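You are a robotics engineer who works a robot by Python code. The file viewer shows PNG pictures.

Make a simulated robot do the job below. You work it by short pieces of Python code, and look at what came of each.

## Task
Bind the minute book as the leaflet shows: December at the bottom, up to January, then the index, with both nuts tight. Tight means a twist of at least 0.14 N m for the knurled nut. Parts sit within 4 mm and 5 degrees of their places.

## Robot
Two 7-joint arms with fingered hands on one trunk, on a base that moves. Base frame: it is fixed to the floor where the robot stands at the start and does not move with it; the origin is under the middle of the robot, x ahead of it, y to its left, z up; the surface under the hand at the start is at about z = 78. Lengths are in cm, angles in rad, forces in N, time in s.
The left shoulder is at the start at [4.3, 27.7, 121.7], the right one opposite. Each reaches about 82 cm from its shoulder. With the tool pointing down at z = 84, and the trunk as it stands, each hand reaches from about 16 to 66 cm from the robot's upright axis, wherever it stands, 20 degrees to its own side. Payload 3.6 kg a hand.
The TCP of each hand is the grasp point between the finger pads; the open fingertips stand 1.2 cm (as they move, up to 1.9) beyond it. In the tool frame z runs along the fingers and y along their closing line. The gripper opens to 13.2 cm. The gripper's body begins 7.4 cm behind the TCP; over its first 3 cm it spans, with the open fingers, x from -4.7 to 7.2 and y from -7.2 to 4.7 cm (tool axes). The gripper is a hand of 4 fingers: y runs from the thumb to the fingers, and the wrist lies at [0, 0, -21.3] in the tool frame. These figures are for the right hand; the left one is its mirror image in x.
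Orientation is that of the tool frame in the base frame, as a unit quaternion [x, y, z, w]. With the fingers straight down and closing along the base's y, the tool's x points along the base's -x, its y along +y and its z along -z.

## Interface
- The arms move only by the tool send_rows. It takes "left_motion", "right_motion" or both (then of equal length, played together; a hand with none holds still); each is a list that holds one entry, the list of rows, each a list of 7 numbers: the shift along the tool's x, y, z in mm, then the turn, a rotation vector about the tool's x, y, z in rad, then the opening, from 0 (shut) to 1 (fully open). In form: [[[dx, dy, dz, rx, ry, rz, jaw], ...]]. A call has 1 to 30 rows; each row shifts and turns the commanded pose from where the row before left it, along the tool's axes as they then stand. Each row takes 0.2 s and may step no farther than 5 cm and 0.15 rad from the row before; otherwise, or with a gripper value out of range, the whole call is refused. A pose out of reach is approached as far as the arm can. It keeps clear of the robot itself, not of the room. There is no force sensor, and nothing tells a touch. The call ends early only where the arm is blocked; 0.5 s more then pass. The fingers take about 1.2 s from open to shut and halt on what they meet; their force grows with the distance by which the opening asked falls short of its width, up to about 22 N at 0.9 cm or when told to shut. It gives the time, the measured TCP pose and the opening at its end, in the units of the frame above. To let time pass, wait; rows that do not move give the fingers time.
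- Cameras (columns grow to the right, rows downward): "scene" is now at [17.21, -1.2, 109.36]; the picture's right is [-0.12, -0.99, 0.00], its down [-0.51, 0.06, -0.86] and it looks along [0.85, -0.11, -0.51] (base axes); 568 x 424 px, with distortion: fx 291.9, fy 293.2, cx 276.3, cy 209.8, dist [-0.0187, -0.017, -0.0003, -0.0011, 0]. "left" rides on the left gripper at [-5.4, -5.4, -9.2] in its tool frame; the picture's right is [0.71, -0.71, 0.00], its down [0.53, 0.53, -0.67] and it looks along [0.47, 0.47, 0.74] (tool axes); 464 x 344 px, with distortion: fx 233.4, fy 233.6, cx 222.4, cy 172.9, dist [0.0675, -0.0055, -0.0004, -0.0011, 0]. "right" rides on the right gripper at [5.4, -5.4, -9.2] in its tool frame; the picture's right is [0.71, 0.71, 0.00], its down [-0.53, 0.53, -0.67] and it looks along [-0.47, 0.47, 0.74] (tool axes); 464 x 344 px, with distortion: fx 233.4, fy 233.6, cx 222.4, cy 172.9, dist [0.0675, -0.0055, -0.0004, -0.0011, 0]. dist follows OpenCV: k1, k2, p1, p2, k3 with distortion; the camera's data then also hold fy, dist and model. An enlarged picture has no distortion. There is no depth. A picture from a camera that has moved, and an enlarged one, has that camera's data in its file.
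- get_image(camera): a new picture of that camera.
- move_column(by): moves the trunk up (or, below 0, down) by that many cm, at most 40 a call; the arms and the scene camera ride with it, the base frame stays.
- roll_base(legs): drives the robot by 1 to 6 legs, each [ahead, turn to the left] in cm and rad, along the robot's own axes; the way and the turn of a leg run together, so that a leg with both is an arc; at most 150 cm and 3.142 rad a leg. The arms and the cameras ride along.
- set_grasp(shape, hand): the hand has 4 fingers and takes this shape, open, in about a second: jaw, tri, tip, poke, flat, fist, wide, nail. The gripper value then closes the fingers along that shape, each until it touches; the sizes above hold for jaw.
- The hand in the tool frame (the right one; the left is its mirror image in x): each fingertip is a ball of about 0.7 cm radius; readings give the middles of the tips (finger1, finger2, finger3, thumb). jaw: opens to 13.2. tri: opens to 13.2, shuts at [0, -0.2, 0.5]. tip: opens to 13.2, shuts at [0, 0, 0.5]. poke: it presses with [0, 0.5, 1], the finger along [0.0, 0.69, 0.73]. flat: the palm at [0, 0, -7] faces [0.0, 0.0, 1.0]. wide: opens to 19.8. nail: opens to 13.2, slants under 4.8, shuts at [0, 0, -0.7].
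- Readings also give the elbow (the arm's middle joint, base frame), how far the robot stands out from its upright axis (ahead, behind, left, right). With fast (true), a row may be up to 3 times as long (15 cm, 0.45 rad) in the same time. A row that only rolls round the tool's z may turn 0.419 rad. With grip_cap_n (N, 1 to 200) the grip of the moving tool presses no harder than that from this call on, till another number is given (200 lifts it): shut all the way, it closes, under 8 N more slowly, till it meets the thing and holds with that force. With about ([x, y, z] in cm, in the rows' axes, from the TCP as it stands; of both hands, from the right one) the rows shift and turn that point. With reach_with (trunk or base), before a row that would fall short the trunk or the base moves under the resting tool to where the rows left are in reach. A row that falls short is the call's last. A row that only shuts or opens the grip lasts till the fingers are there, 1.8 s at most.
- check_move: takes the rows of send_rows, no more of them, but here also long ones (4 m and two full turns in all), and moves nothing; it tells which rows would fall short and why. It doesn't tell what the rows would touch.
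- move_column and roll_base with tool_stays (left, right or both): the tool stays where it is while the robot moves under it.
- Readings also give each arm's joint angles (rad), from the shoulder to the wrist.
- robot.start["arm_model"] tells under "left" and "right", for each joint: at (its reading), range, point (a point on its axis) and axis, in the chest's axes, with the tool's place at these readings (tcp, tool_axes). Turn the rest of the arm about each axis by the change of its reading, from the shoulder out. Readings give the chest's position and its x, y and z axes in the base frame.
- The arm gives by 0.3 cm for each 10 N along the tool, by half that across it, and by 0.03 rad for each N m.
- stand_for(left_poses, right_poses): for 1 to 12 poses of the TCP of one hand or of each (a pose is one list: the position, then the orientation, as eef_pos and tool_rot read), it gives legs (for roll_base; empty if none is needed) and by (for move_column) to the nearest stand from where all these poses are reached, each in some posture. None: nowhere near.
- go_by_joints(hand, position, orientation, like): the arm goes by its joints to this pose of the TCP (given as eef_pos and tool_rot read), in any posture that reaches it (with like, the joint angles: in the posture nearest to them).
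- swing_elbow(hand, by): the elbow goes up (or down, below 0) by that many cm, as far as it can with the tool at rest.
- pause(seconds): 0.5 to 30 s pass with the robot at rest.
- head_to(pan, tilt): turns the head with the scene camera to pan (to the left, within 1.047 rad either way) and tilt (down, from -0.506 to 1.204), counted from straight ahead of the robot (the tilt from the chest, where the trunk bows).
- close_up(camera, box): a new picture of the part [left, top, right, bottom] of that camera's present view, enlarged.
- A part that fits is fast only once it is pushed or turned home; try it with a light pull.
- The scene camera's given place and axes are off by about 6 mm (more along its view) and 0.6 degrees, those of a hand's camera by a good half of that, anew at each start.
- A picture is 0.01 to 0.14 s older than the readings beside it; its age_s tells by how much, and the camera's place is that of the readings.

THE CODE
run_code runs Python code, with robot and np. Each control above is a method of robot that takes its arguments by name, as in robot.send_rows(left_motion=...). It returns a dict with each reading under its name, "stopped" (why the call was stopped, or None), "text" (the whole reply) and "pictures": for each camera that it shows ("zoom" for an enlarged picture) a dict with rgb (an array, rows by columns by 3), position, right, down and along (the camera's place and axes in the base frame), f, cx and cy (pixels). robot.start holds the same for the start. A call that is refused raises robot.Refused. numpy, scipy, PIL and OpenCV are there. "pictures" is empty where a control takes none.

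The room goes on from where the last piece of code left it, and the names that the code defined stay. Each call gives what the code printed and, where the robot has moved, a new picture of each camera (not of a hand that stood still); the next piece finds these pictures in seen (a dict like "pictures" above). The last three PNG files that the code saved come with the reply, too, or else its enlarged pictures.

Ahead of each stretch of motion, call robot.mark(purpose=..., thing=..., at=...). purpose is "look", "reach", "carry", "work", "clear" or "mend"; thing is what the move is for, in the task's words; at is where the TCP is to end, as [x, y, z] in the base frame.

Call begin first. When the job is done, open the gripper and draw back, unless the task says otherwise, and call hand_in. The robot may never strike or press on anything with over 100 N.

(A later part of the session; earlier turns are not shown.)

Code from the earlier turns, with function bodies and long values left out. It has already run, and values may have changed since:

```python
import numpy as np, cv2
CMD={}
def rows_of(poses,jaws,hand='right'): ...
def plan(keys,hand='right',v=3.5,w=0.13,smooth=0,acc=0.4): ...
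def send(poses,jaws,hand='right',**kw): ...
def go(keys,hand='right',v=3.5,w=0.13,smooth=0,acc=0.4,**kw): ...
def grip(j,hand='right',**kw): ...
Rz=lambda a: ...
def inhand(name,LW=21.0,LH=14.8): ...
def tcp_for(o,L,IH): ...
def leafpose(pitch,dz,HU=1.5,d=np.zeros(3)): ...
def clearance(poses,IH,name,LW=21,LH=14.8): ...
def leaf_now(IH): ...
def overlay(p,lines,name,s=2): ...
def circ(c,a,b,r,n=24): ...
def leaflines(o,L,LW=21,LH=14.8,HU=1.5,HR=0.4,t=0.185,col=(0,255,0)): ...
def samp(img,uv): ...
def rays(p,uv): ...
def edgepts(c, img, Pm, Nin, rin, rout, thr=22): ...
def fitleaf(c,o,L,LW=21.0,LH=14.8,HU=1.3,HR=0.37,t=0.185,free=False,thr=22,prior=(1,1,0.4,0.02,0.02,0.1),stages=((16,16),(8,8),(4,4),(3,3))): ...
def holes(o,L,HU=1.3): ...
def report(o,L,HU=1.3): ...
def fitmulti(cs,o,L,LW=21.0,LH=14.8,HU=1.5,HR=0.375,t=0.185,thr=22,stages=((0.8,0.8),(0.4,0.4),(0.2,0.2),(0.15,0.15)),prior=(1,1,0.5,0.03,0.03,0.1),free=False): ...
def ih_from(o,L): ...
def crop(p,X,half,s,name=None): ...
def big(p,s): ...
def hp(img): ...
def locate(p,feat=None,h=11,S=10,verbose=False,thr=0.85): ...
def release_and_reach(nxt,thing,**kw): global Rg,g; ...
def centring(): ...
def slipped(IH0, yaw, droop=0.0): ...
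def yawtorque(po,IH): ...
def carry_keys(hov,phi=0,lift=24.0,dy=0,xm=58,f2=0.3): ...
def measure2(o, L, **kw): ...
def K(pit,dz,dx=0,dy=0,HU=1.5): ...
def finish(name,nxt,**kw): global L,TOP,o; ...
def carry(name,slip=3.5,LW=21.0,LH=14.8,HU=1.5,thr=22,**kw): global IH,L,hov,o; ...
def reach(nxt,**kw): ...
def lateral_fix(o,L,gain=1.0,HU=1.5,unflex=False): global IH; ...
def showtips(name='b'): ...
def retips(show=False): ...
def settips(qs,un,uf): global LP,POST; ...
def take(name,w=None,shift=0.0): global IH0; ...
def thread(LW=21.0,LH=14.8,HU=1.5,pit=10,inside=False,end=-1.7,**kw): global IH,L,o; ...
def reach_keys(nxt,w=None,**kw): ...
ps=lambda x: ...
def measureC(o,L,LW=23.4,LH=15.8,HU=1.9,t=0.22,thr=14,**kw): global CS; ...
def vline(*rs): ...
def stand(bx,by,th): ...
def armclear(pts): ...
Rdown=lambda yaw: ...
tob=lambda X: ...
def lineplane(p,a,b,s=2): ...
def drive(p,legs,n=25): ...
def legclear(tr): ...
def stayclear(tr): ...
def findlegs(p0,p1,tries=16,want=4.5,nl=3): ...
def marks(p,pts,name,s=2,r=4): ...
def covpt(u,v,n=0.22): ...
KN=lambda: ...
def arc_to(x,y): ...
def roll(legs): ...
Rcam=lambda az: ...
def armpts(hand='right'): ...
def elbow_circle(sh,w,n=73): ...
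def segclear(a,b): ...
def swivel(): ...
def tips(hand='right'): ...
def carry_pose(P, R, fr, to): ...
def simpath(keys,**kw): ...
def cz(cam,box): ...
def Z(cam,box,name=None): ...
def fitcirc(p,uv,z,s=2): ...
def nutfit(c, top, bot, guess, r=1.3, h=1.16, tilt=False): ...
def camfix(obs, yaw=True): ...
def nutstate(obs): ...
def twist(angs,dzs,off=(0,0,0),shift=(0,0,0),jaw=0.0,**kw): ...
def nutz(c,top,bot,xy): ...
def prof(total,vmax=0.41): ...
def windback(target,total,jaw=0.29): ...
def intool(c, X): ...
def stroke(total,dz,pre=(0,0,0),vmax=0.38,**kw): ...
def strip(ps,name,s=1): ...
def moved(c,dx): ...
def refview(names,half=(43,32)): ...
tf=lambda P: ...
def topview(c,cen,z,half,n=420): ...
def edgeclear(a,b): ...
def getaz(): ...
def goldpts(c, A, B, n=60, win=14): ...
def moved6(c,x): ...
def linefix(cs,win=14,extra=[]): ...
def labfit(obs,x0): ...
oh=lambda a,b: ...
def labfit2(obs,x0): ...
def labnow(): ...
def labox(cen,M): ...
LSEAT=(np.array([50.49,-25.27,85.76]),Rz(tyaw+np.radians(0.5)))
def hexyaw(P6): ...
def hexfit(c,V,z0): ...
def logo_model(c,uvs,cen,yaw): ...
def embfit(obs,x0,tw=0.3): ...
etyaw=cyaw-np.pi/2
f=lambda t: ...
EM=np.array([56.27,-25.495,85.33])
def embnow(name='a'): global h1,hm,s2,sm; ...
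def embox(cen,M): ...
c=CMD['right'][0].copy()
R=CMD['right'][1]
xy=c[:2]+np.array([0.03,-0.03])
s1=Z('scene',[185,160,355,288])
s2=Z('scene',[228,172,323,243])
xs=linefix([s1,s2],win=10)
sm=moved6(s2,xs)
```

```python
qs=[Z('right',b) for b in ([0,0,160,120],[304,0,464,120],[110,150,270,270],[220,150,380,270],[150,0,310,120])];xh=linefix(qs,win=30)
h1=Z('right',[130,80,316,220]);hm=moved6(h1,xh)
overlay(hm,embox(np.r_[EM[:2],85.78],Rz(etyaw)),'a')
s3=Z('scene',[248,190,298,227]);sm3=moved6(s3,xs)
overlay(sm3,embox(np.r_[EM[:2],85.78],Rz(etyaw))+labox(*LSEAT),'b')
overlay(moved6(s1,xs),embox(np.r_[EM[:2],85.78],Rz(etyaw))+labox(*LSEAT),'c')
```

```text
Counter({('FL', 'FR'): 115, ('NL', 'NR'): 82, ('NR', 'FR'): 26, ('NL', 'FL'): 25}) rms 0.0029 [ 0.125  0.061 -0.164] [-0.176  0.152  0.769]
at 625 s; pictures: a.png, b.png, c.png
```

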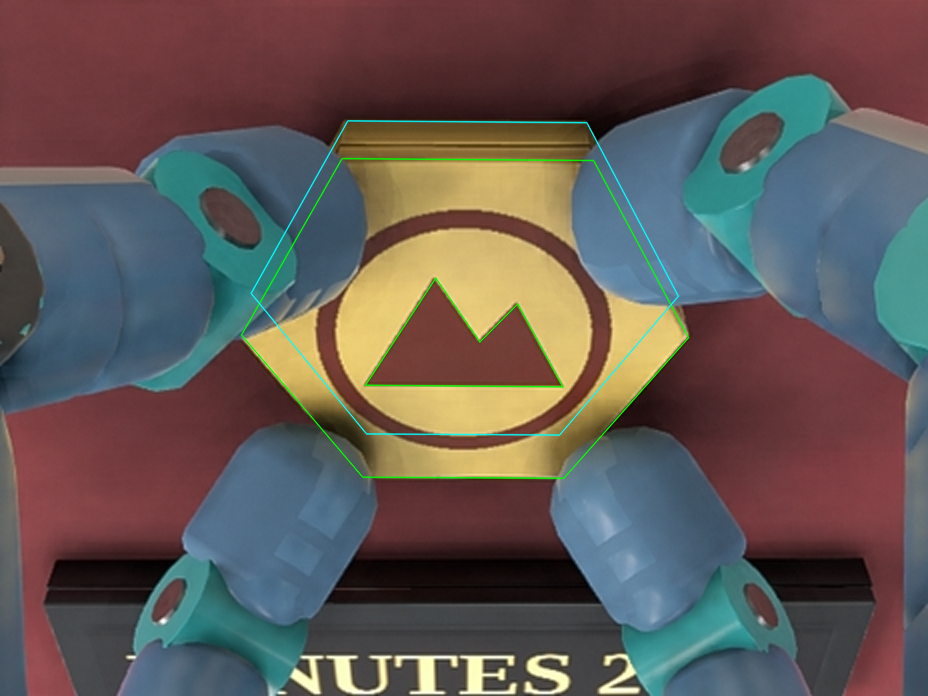

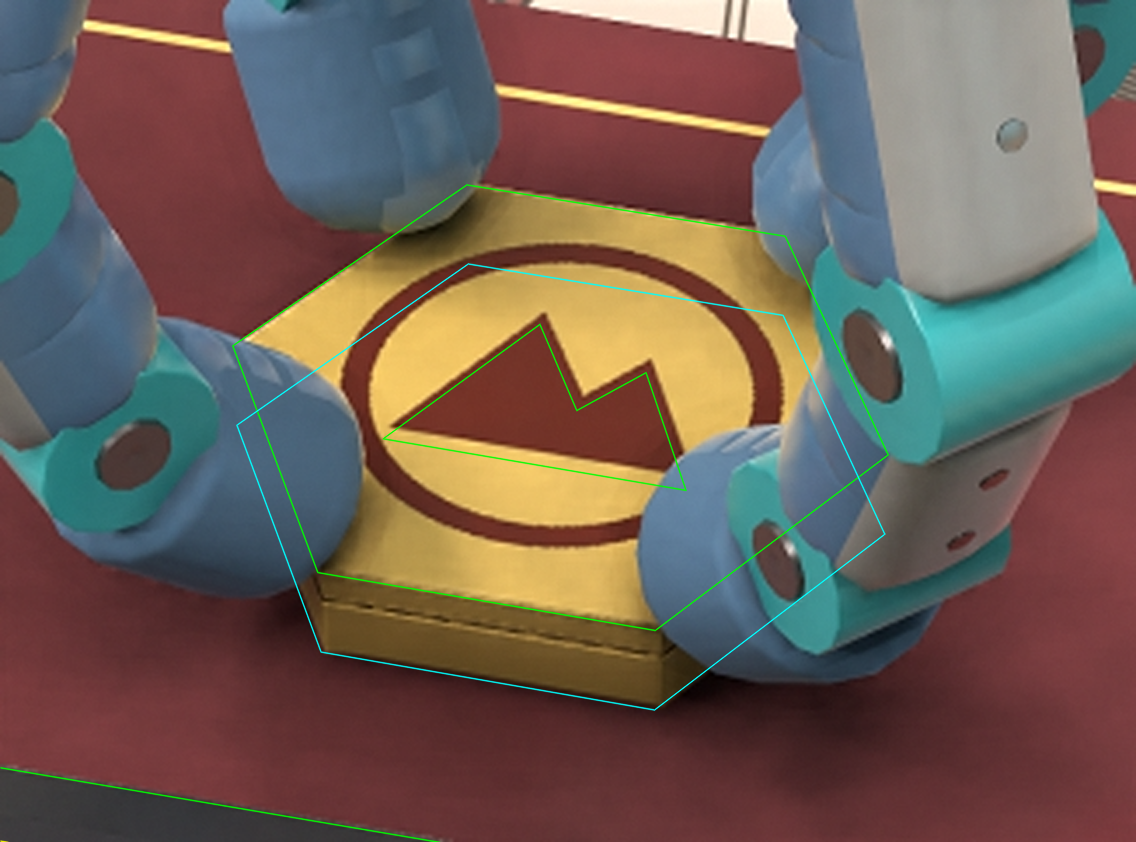

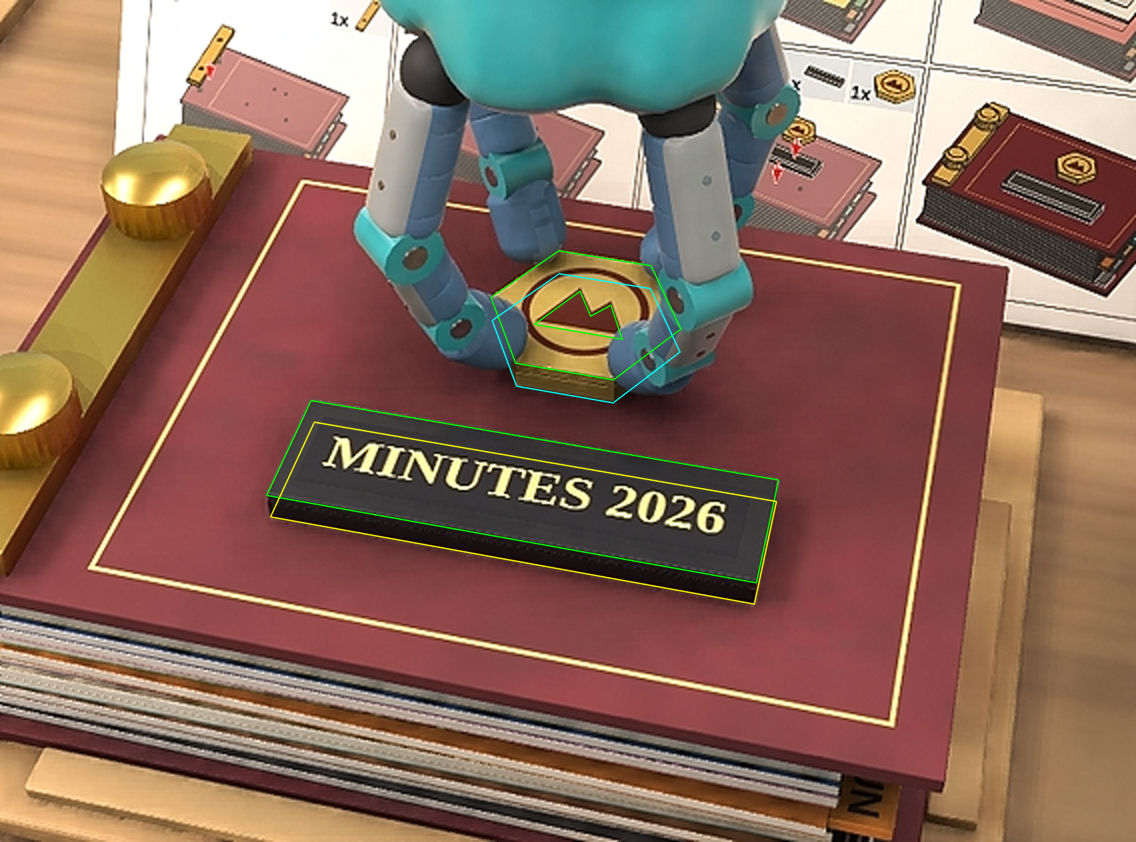

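```python
c=CMD['right'][0].copy(); R=CMD['right'][1]
end=np.array([52.0,-34.0,102.0])
keys=[(c+[0,0,3.0],R,0.6),(np.array([55.5,-27.0,95.0]),R,0.9),(end,R,1.0)]
P,J=plan(keys,'right',3.5,0.13,1,0.4)
print(len(P),[ (p[0].round(1).tolist(),round(j,2)) for p,j in zip(P,J)])
print(robot.check_move(right_motion=[rows_of(P,J,'right')])['text'])
```

```text
7 [([56.2, -25.4, 88.3], np.float64(0.28)), ([56.1, -25.7, 91.1], np.float64(0.67)), ([55.6, -26.8, 94.4], np.float64(0.86)), ([54.6, -28.9, 96.9], np.float64(0.93)), ([53.4, -31.2, 99.2], np.float64(0.96)), ([52.5, -33.1, 101.1], np.float64(0.99)), ([52.0, -34.0, 102.0], np.float64(1.0))]
every row is in reach
right fingertips at the last pose, as now bent (base frame): [[53.5, -36.0, 101.5], [50.2, -35.8, 101.5], [50.3, -32.4, 101.4], [53.6, -32.6, 101.5]]
at 628 s; pictures: scene
```

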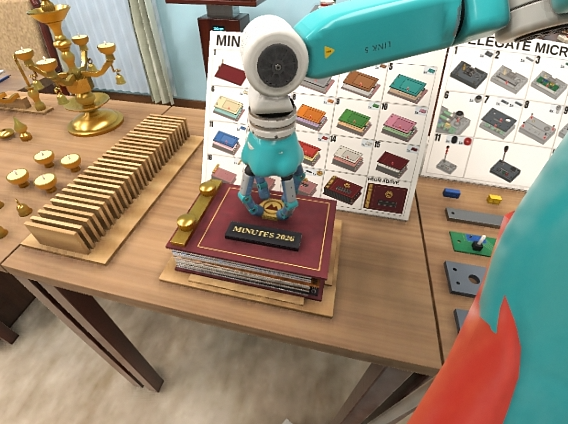

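```python
robot.mark(purpose='clear',thing='emblem',at=end.tolist())
grip(0.45,grip_cap_n=200)
go(keys,v=3.5,smooth=1)
s0=Z('scene',[150,160,360,316],'a')
s1=Z('scene',[185,160,355,288]);s2=Z('scene',[228,172,323,243]);xs=linefix([s1,s2],win=10);sm=moved6(s2,xs)
overlay(sm,embox(np.r_[EM[:2],85.78],Rz(etyaw))+labox(*LSEAT),'b')
Z('scene',[300,130,420,220],'c');
```

```text
t 629.0 rows 1 pos [ 56.28 -25.46  86.95] err [ 0.053 -0.104  0.   ] rot err deg [-0.059  0.151 -0.17 ] w 5.87 stopped None
t 630.9 rows 7 pos [ 52.03 -34.21 101.71] err [ 0.03 -0.21 -0.29] rot err deg [ 0.046  0.105 -0.17 ] w 12.6 stopped None
Counter({('FL', 'FR'): 206, ('NR', 'FR'): 120, ('NL', 'FL'): 120, ('NL', 'NR'): 105}) rms 0.0057 [ 0.436 -0.332  0.051] [-0.041  0.154  0.669]
at 631 s; pictures: scene, right, a.png, b.png, c.png
```

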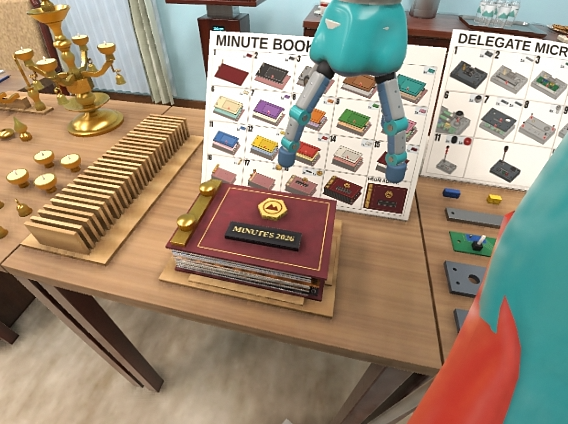

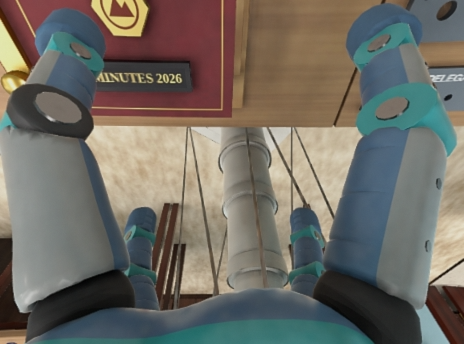

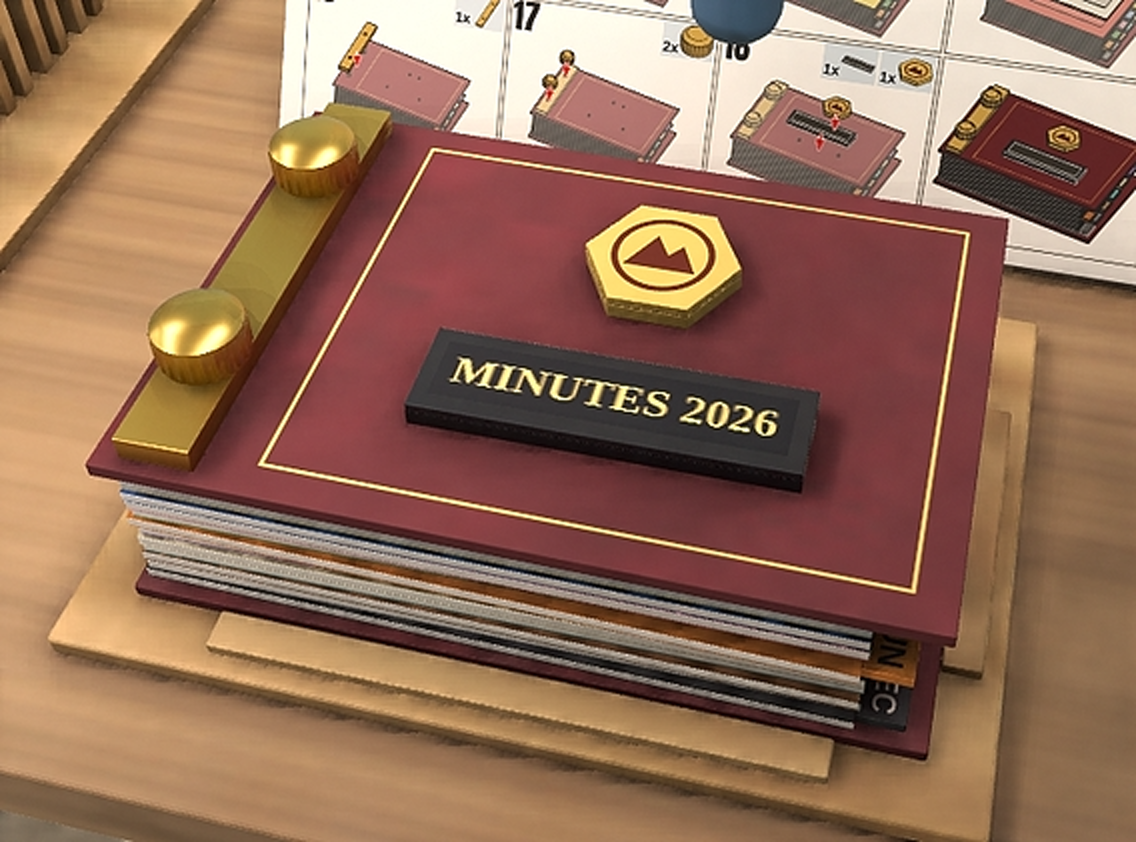

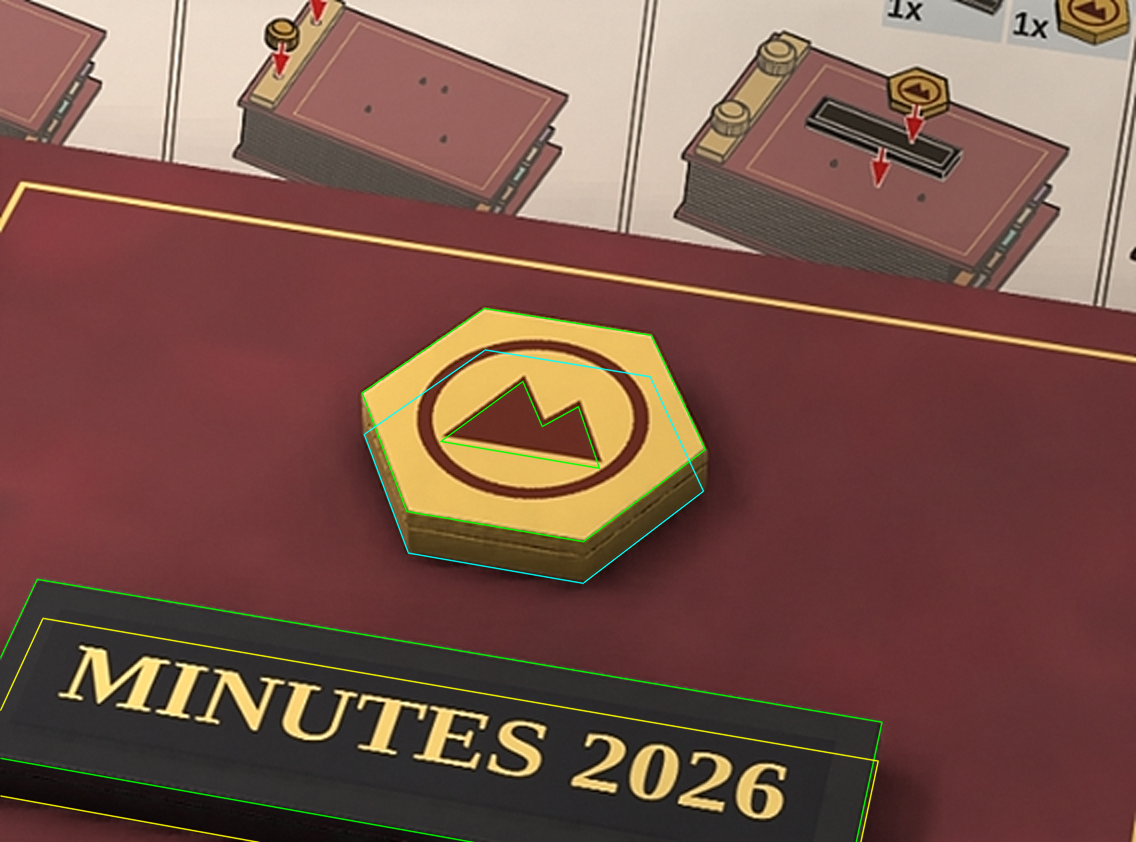

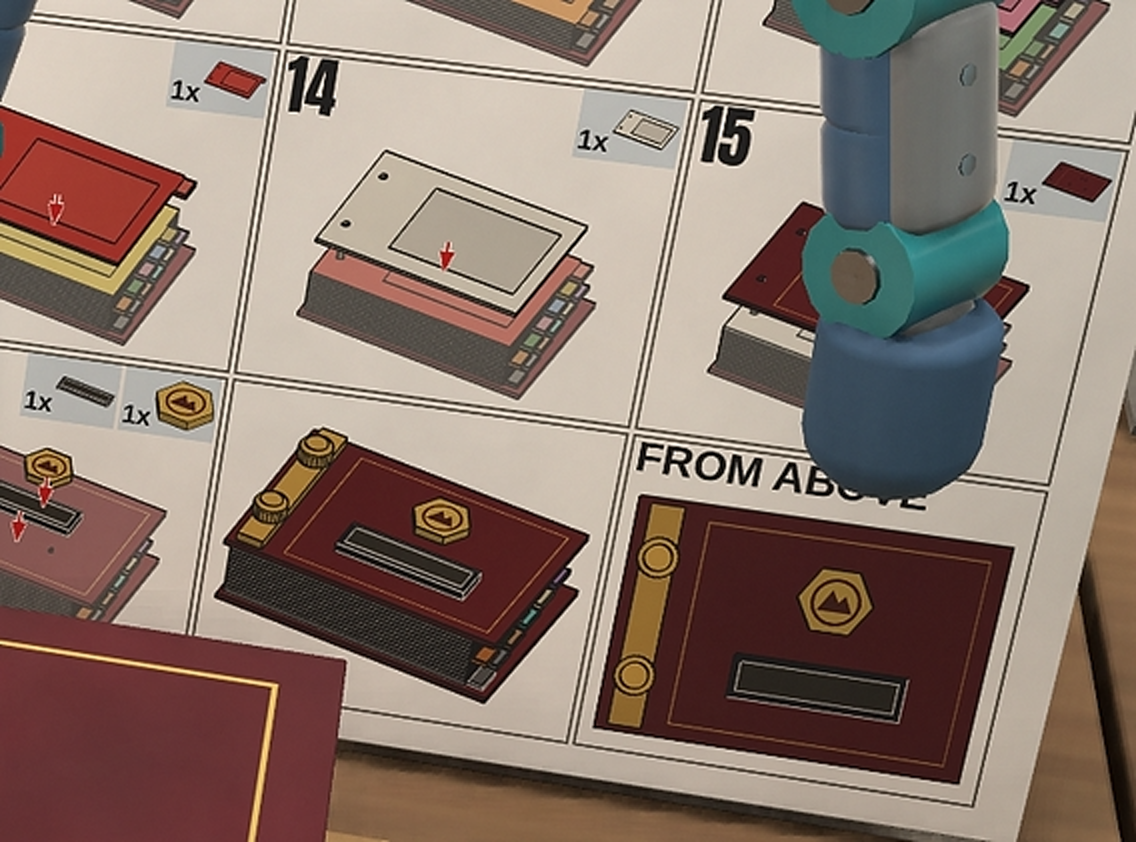

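```python
Z('scene',[155,175,250,246],'a');Z('scene',[160,232,340,320],'b');Z('scene',[0,20,230,270],'c');
```

```text
at 631 s; pictures: a.png, b.png, c.png
```

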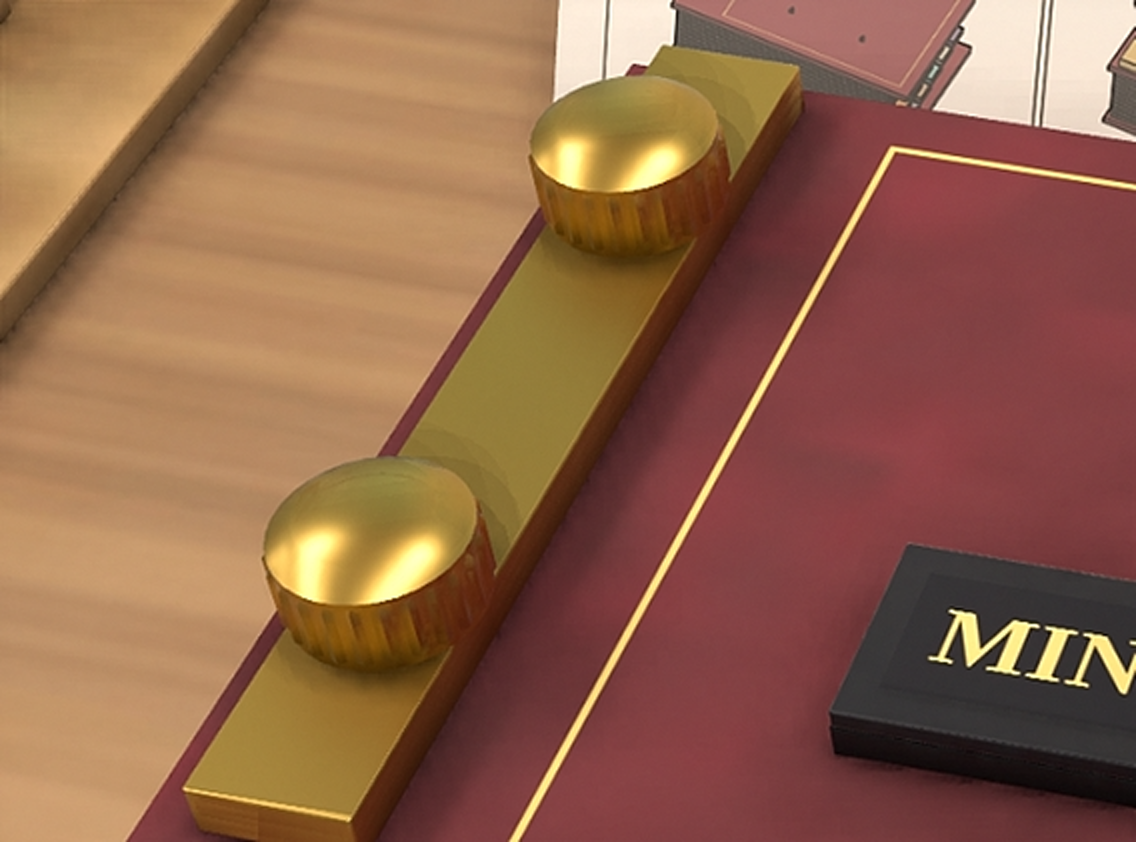

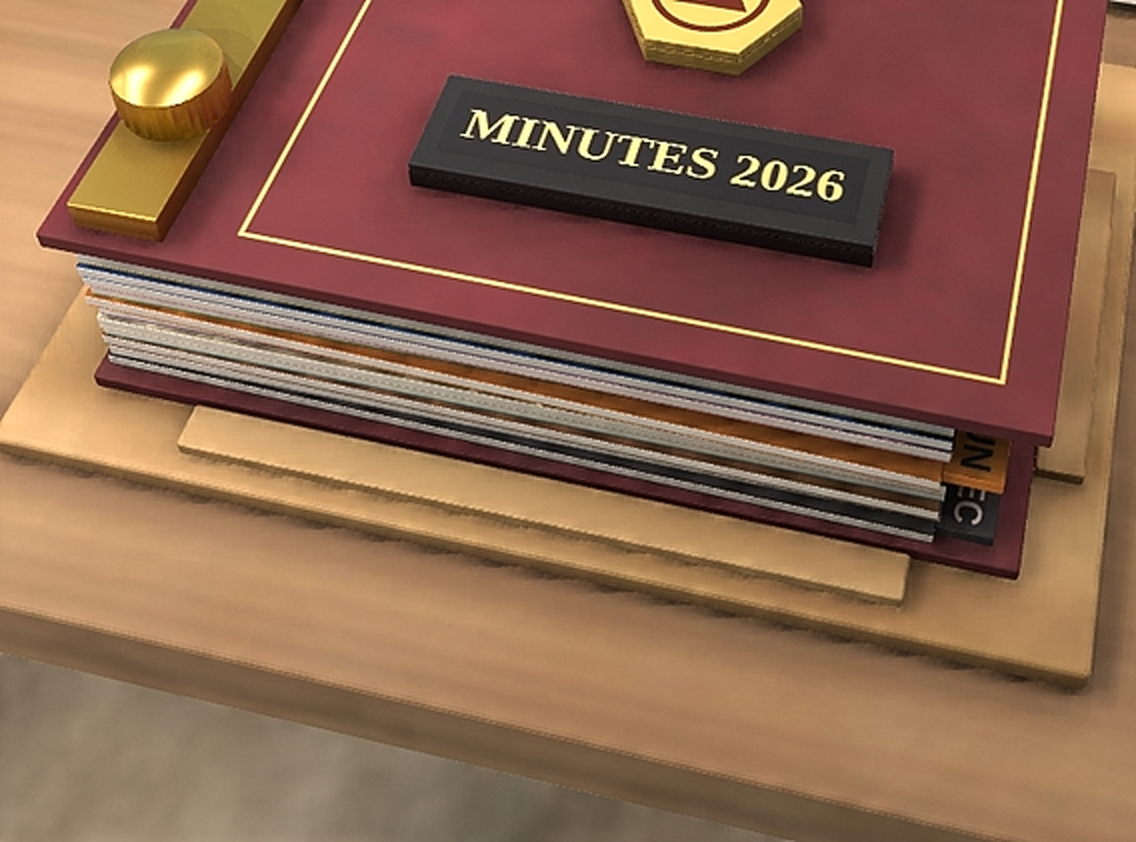

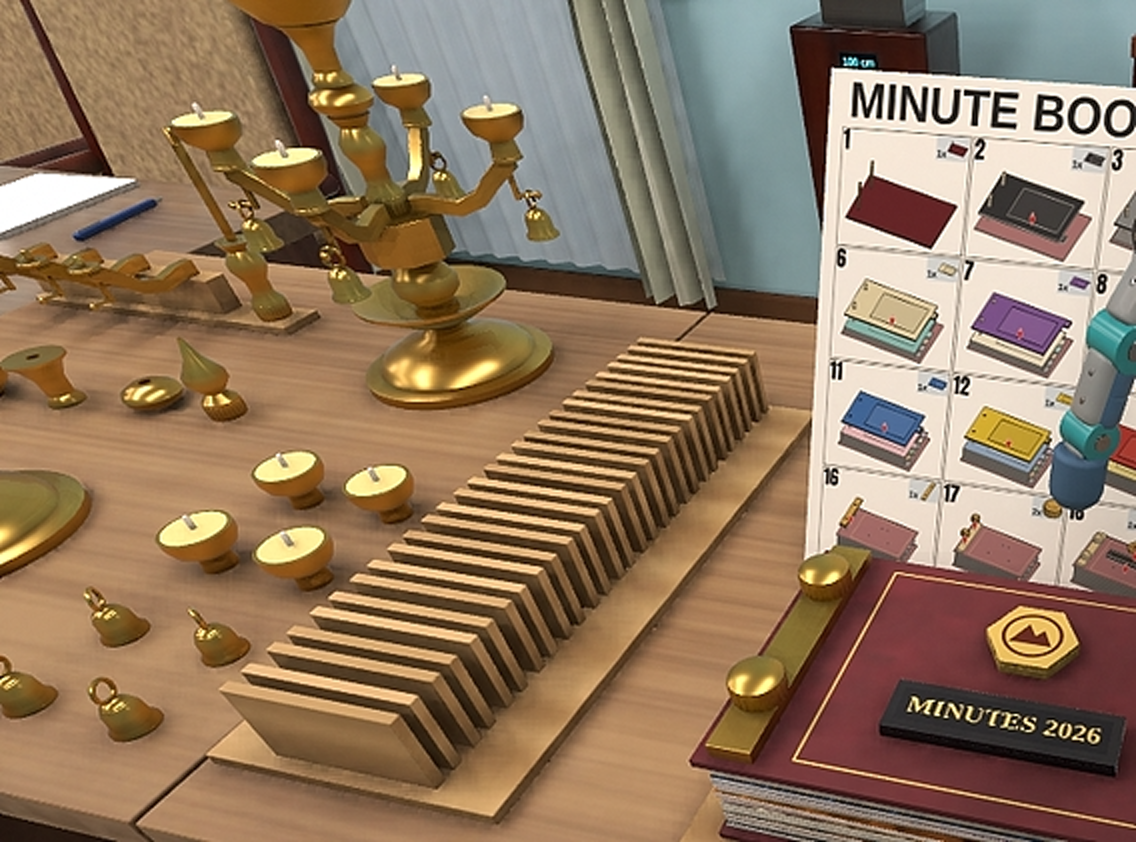

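Request:
hand_in()

```text
Handed in.
```

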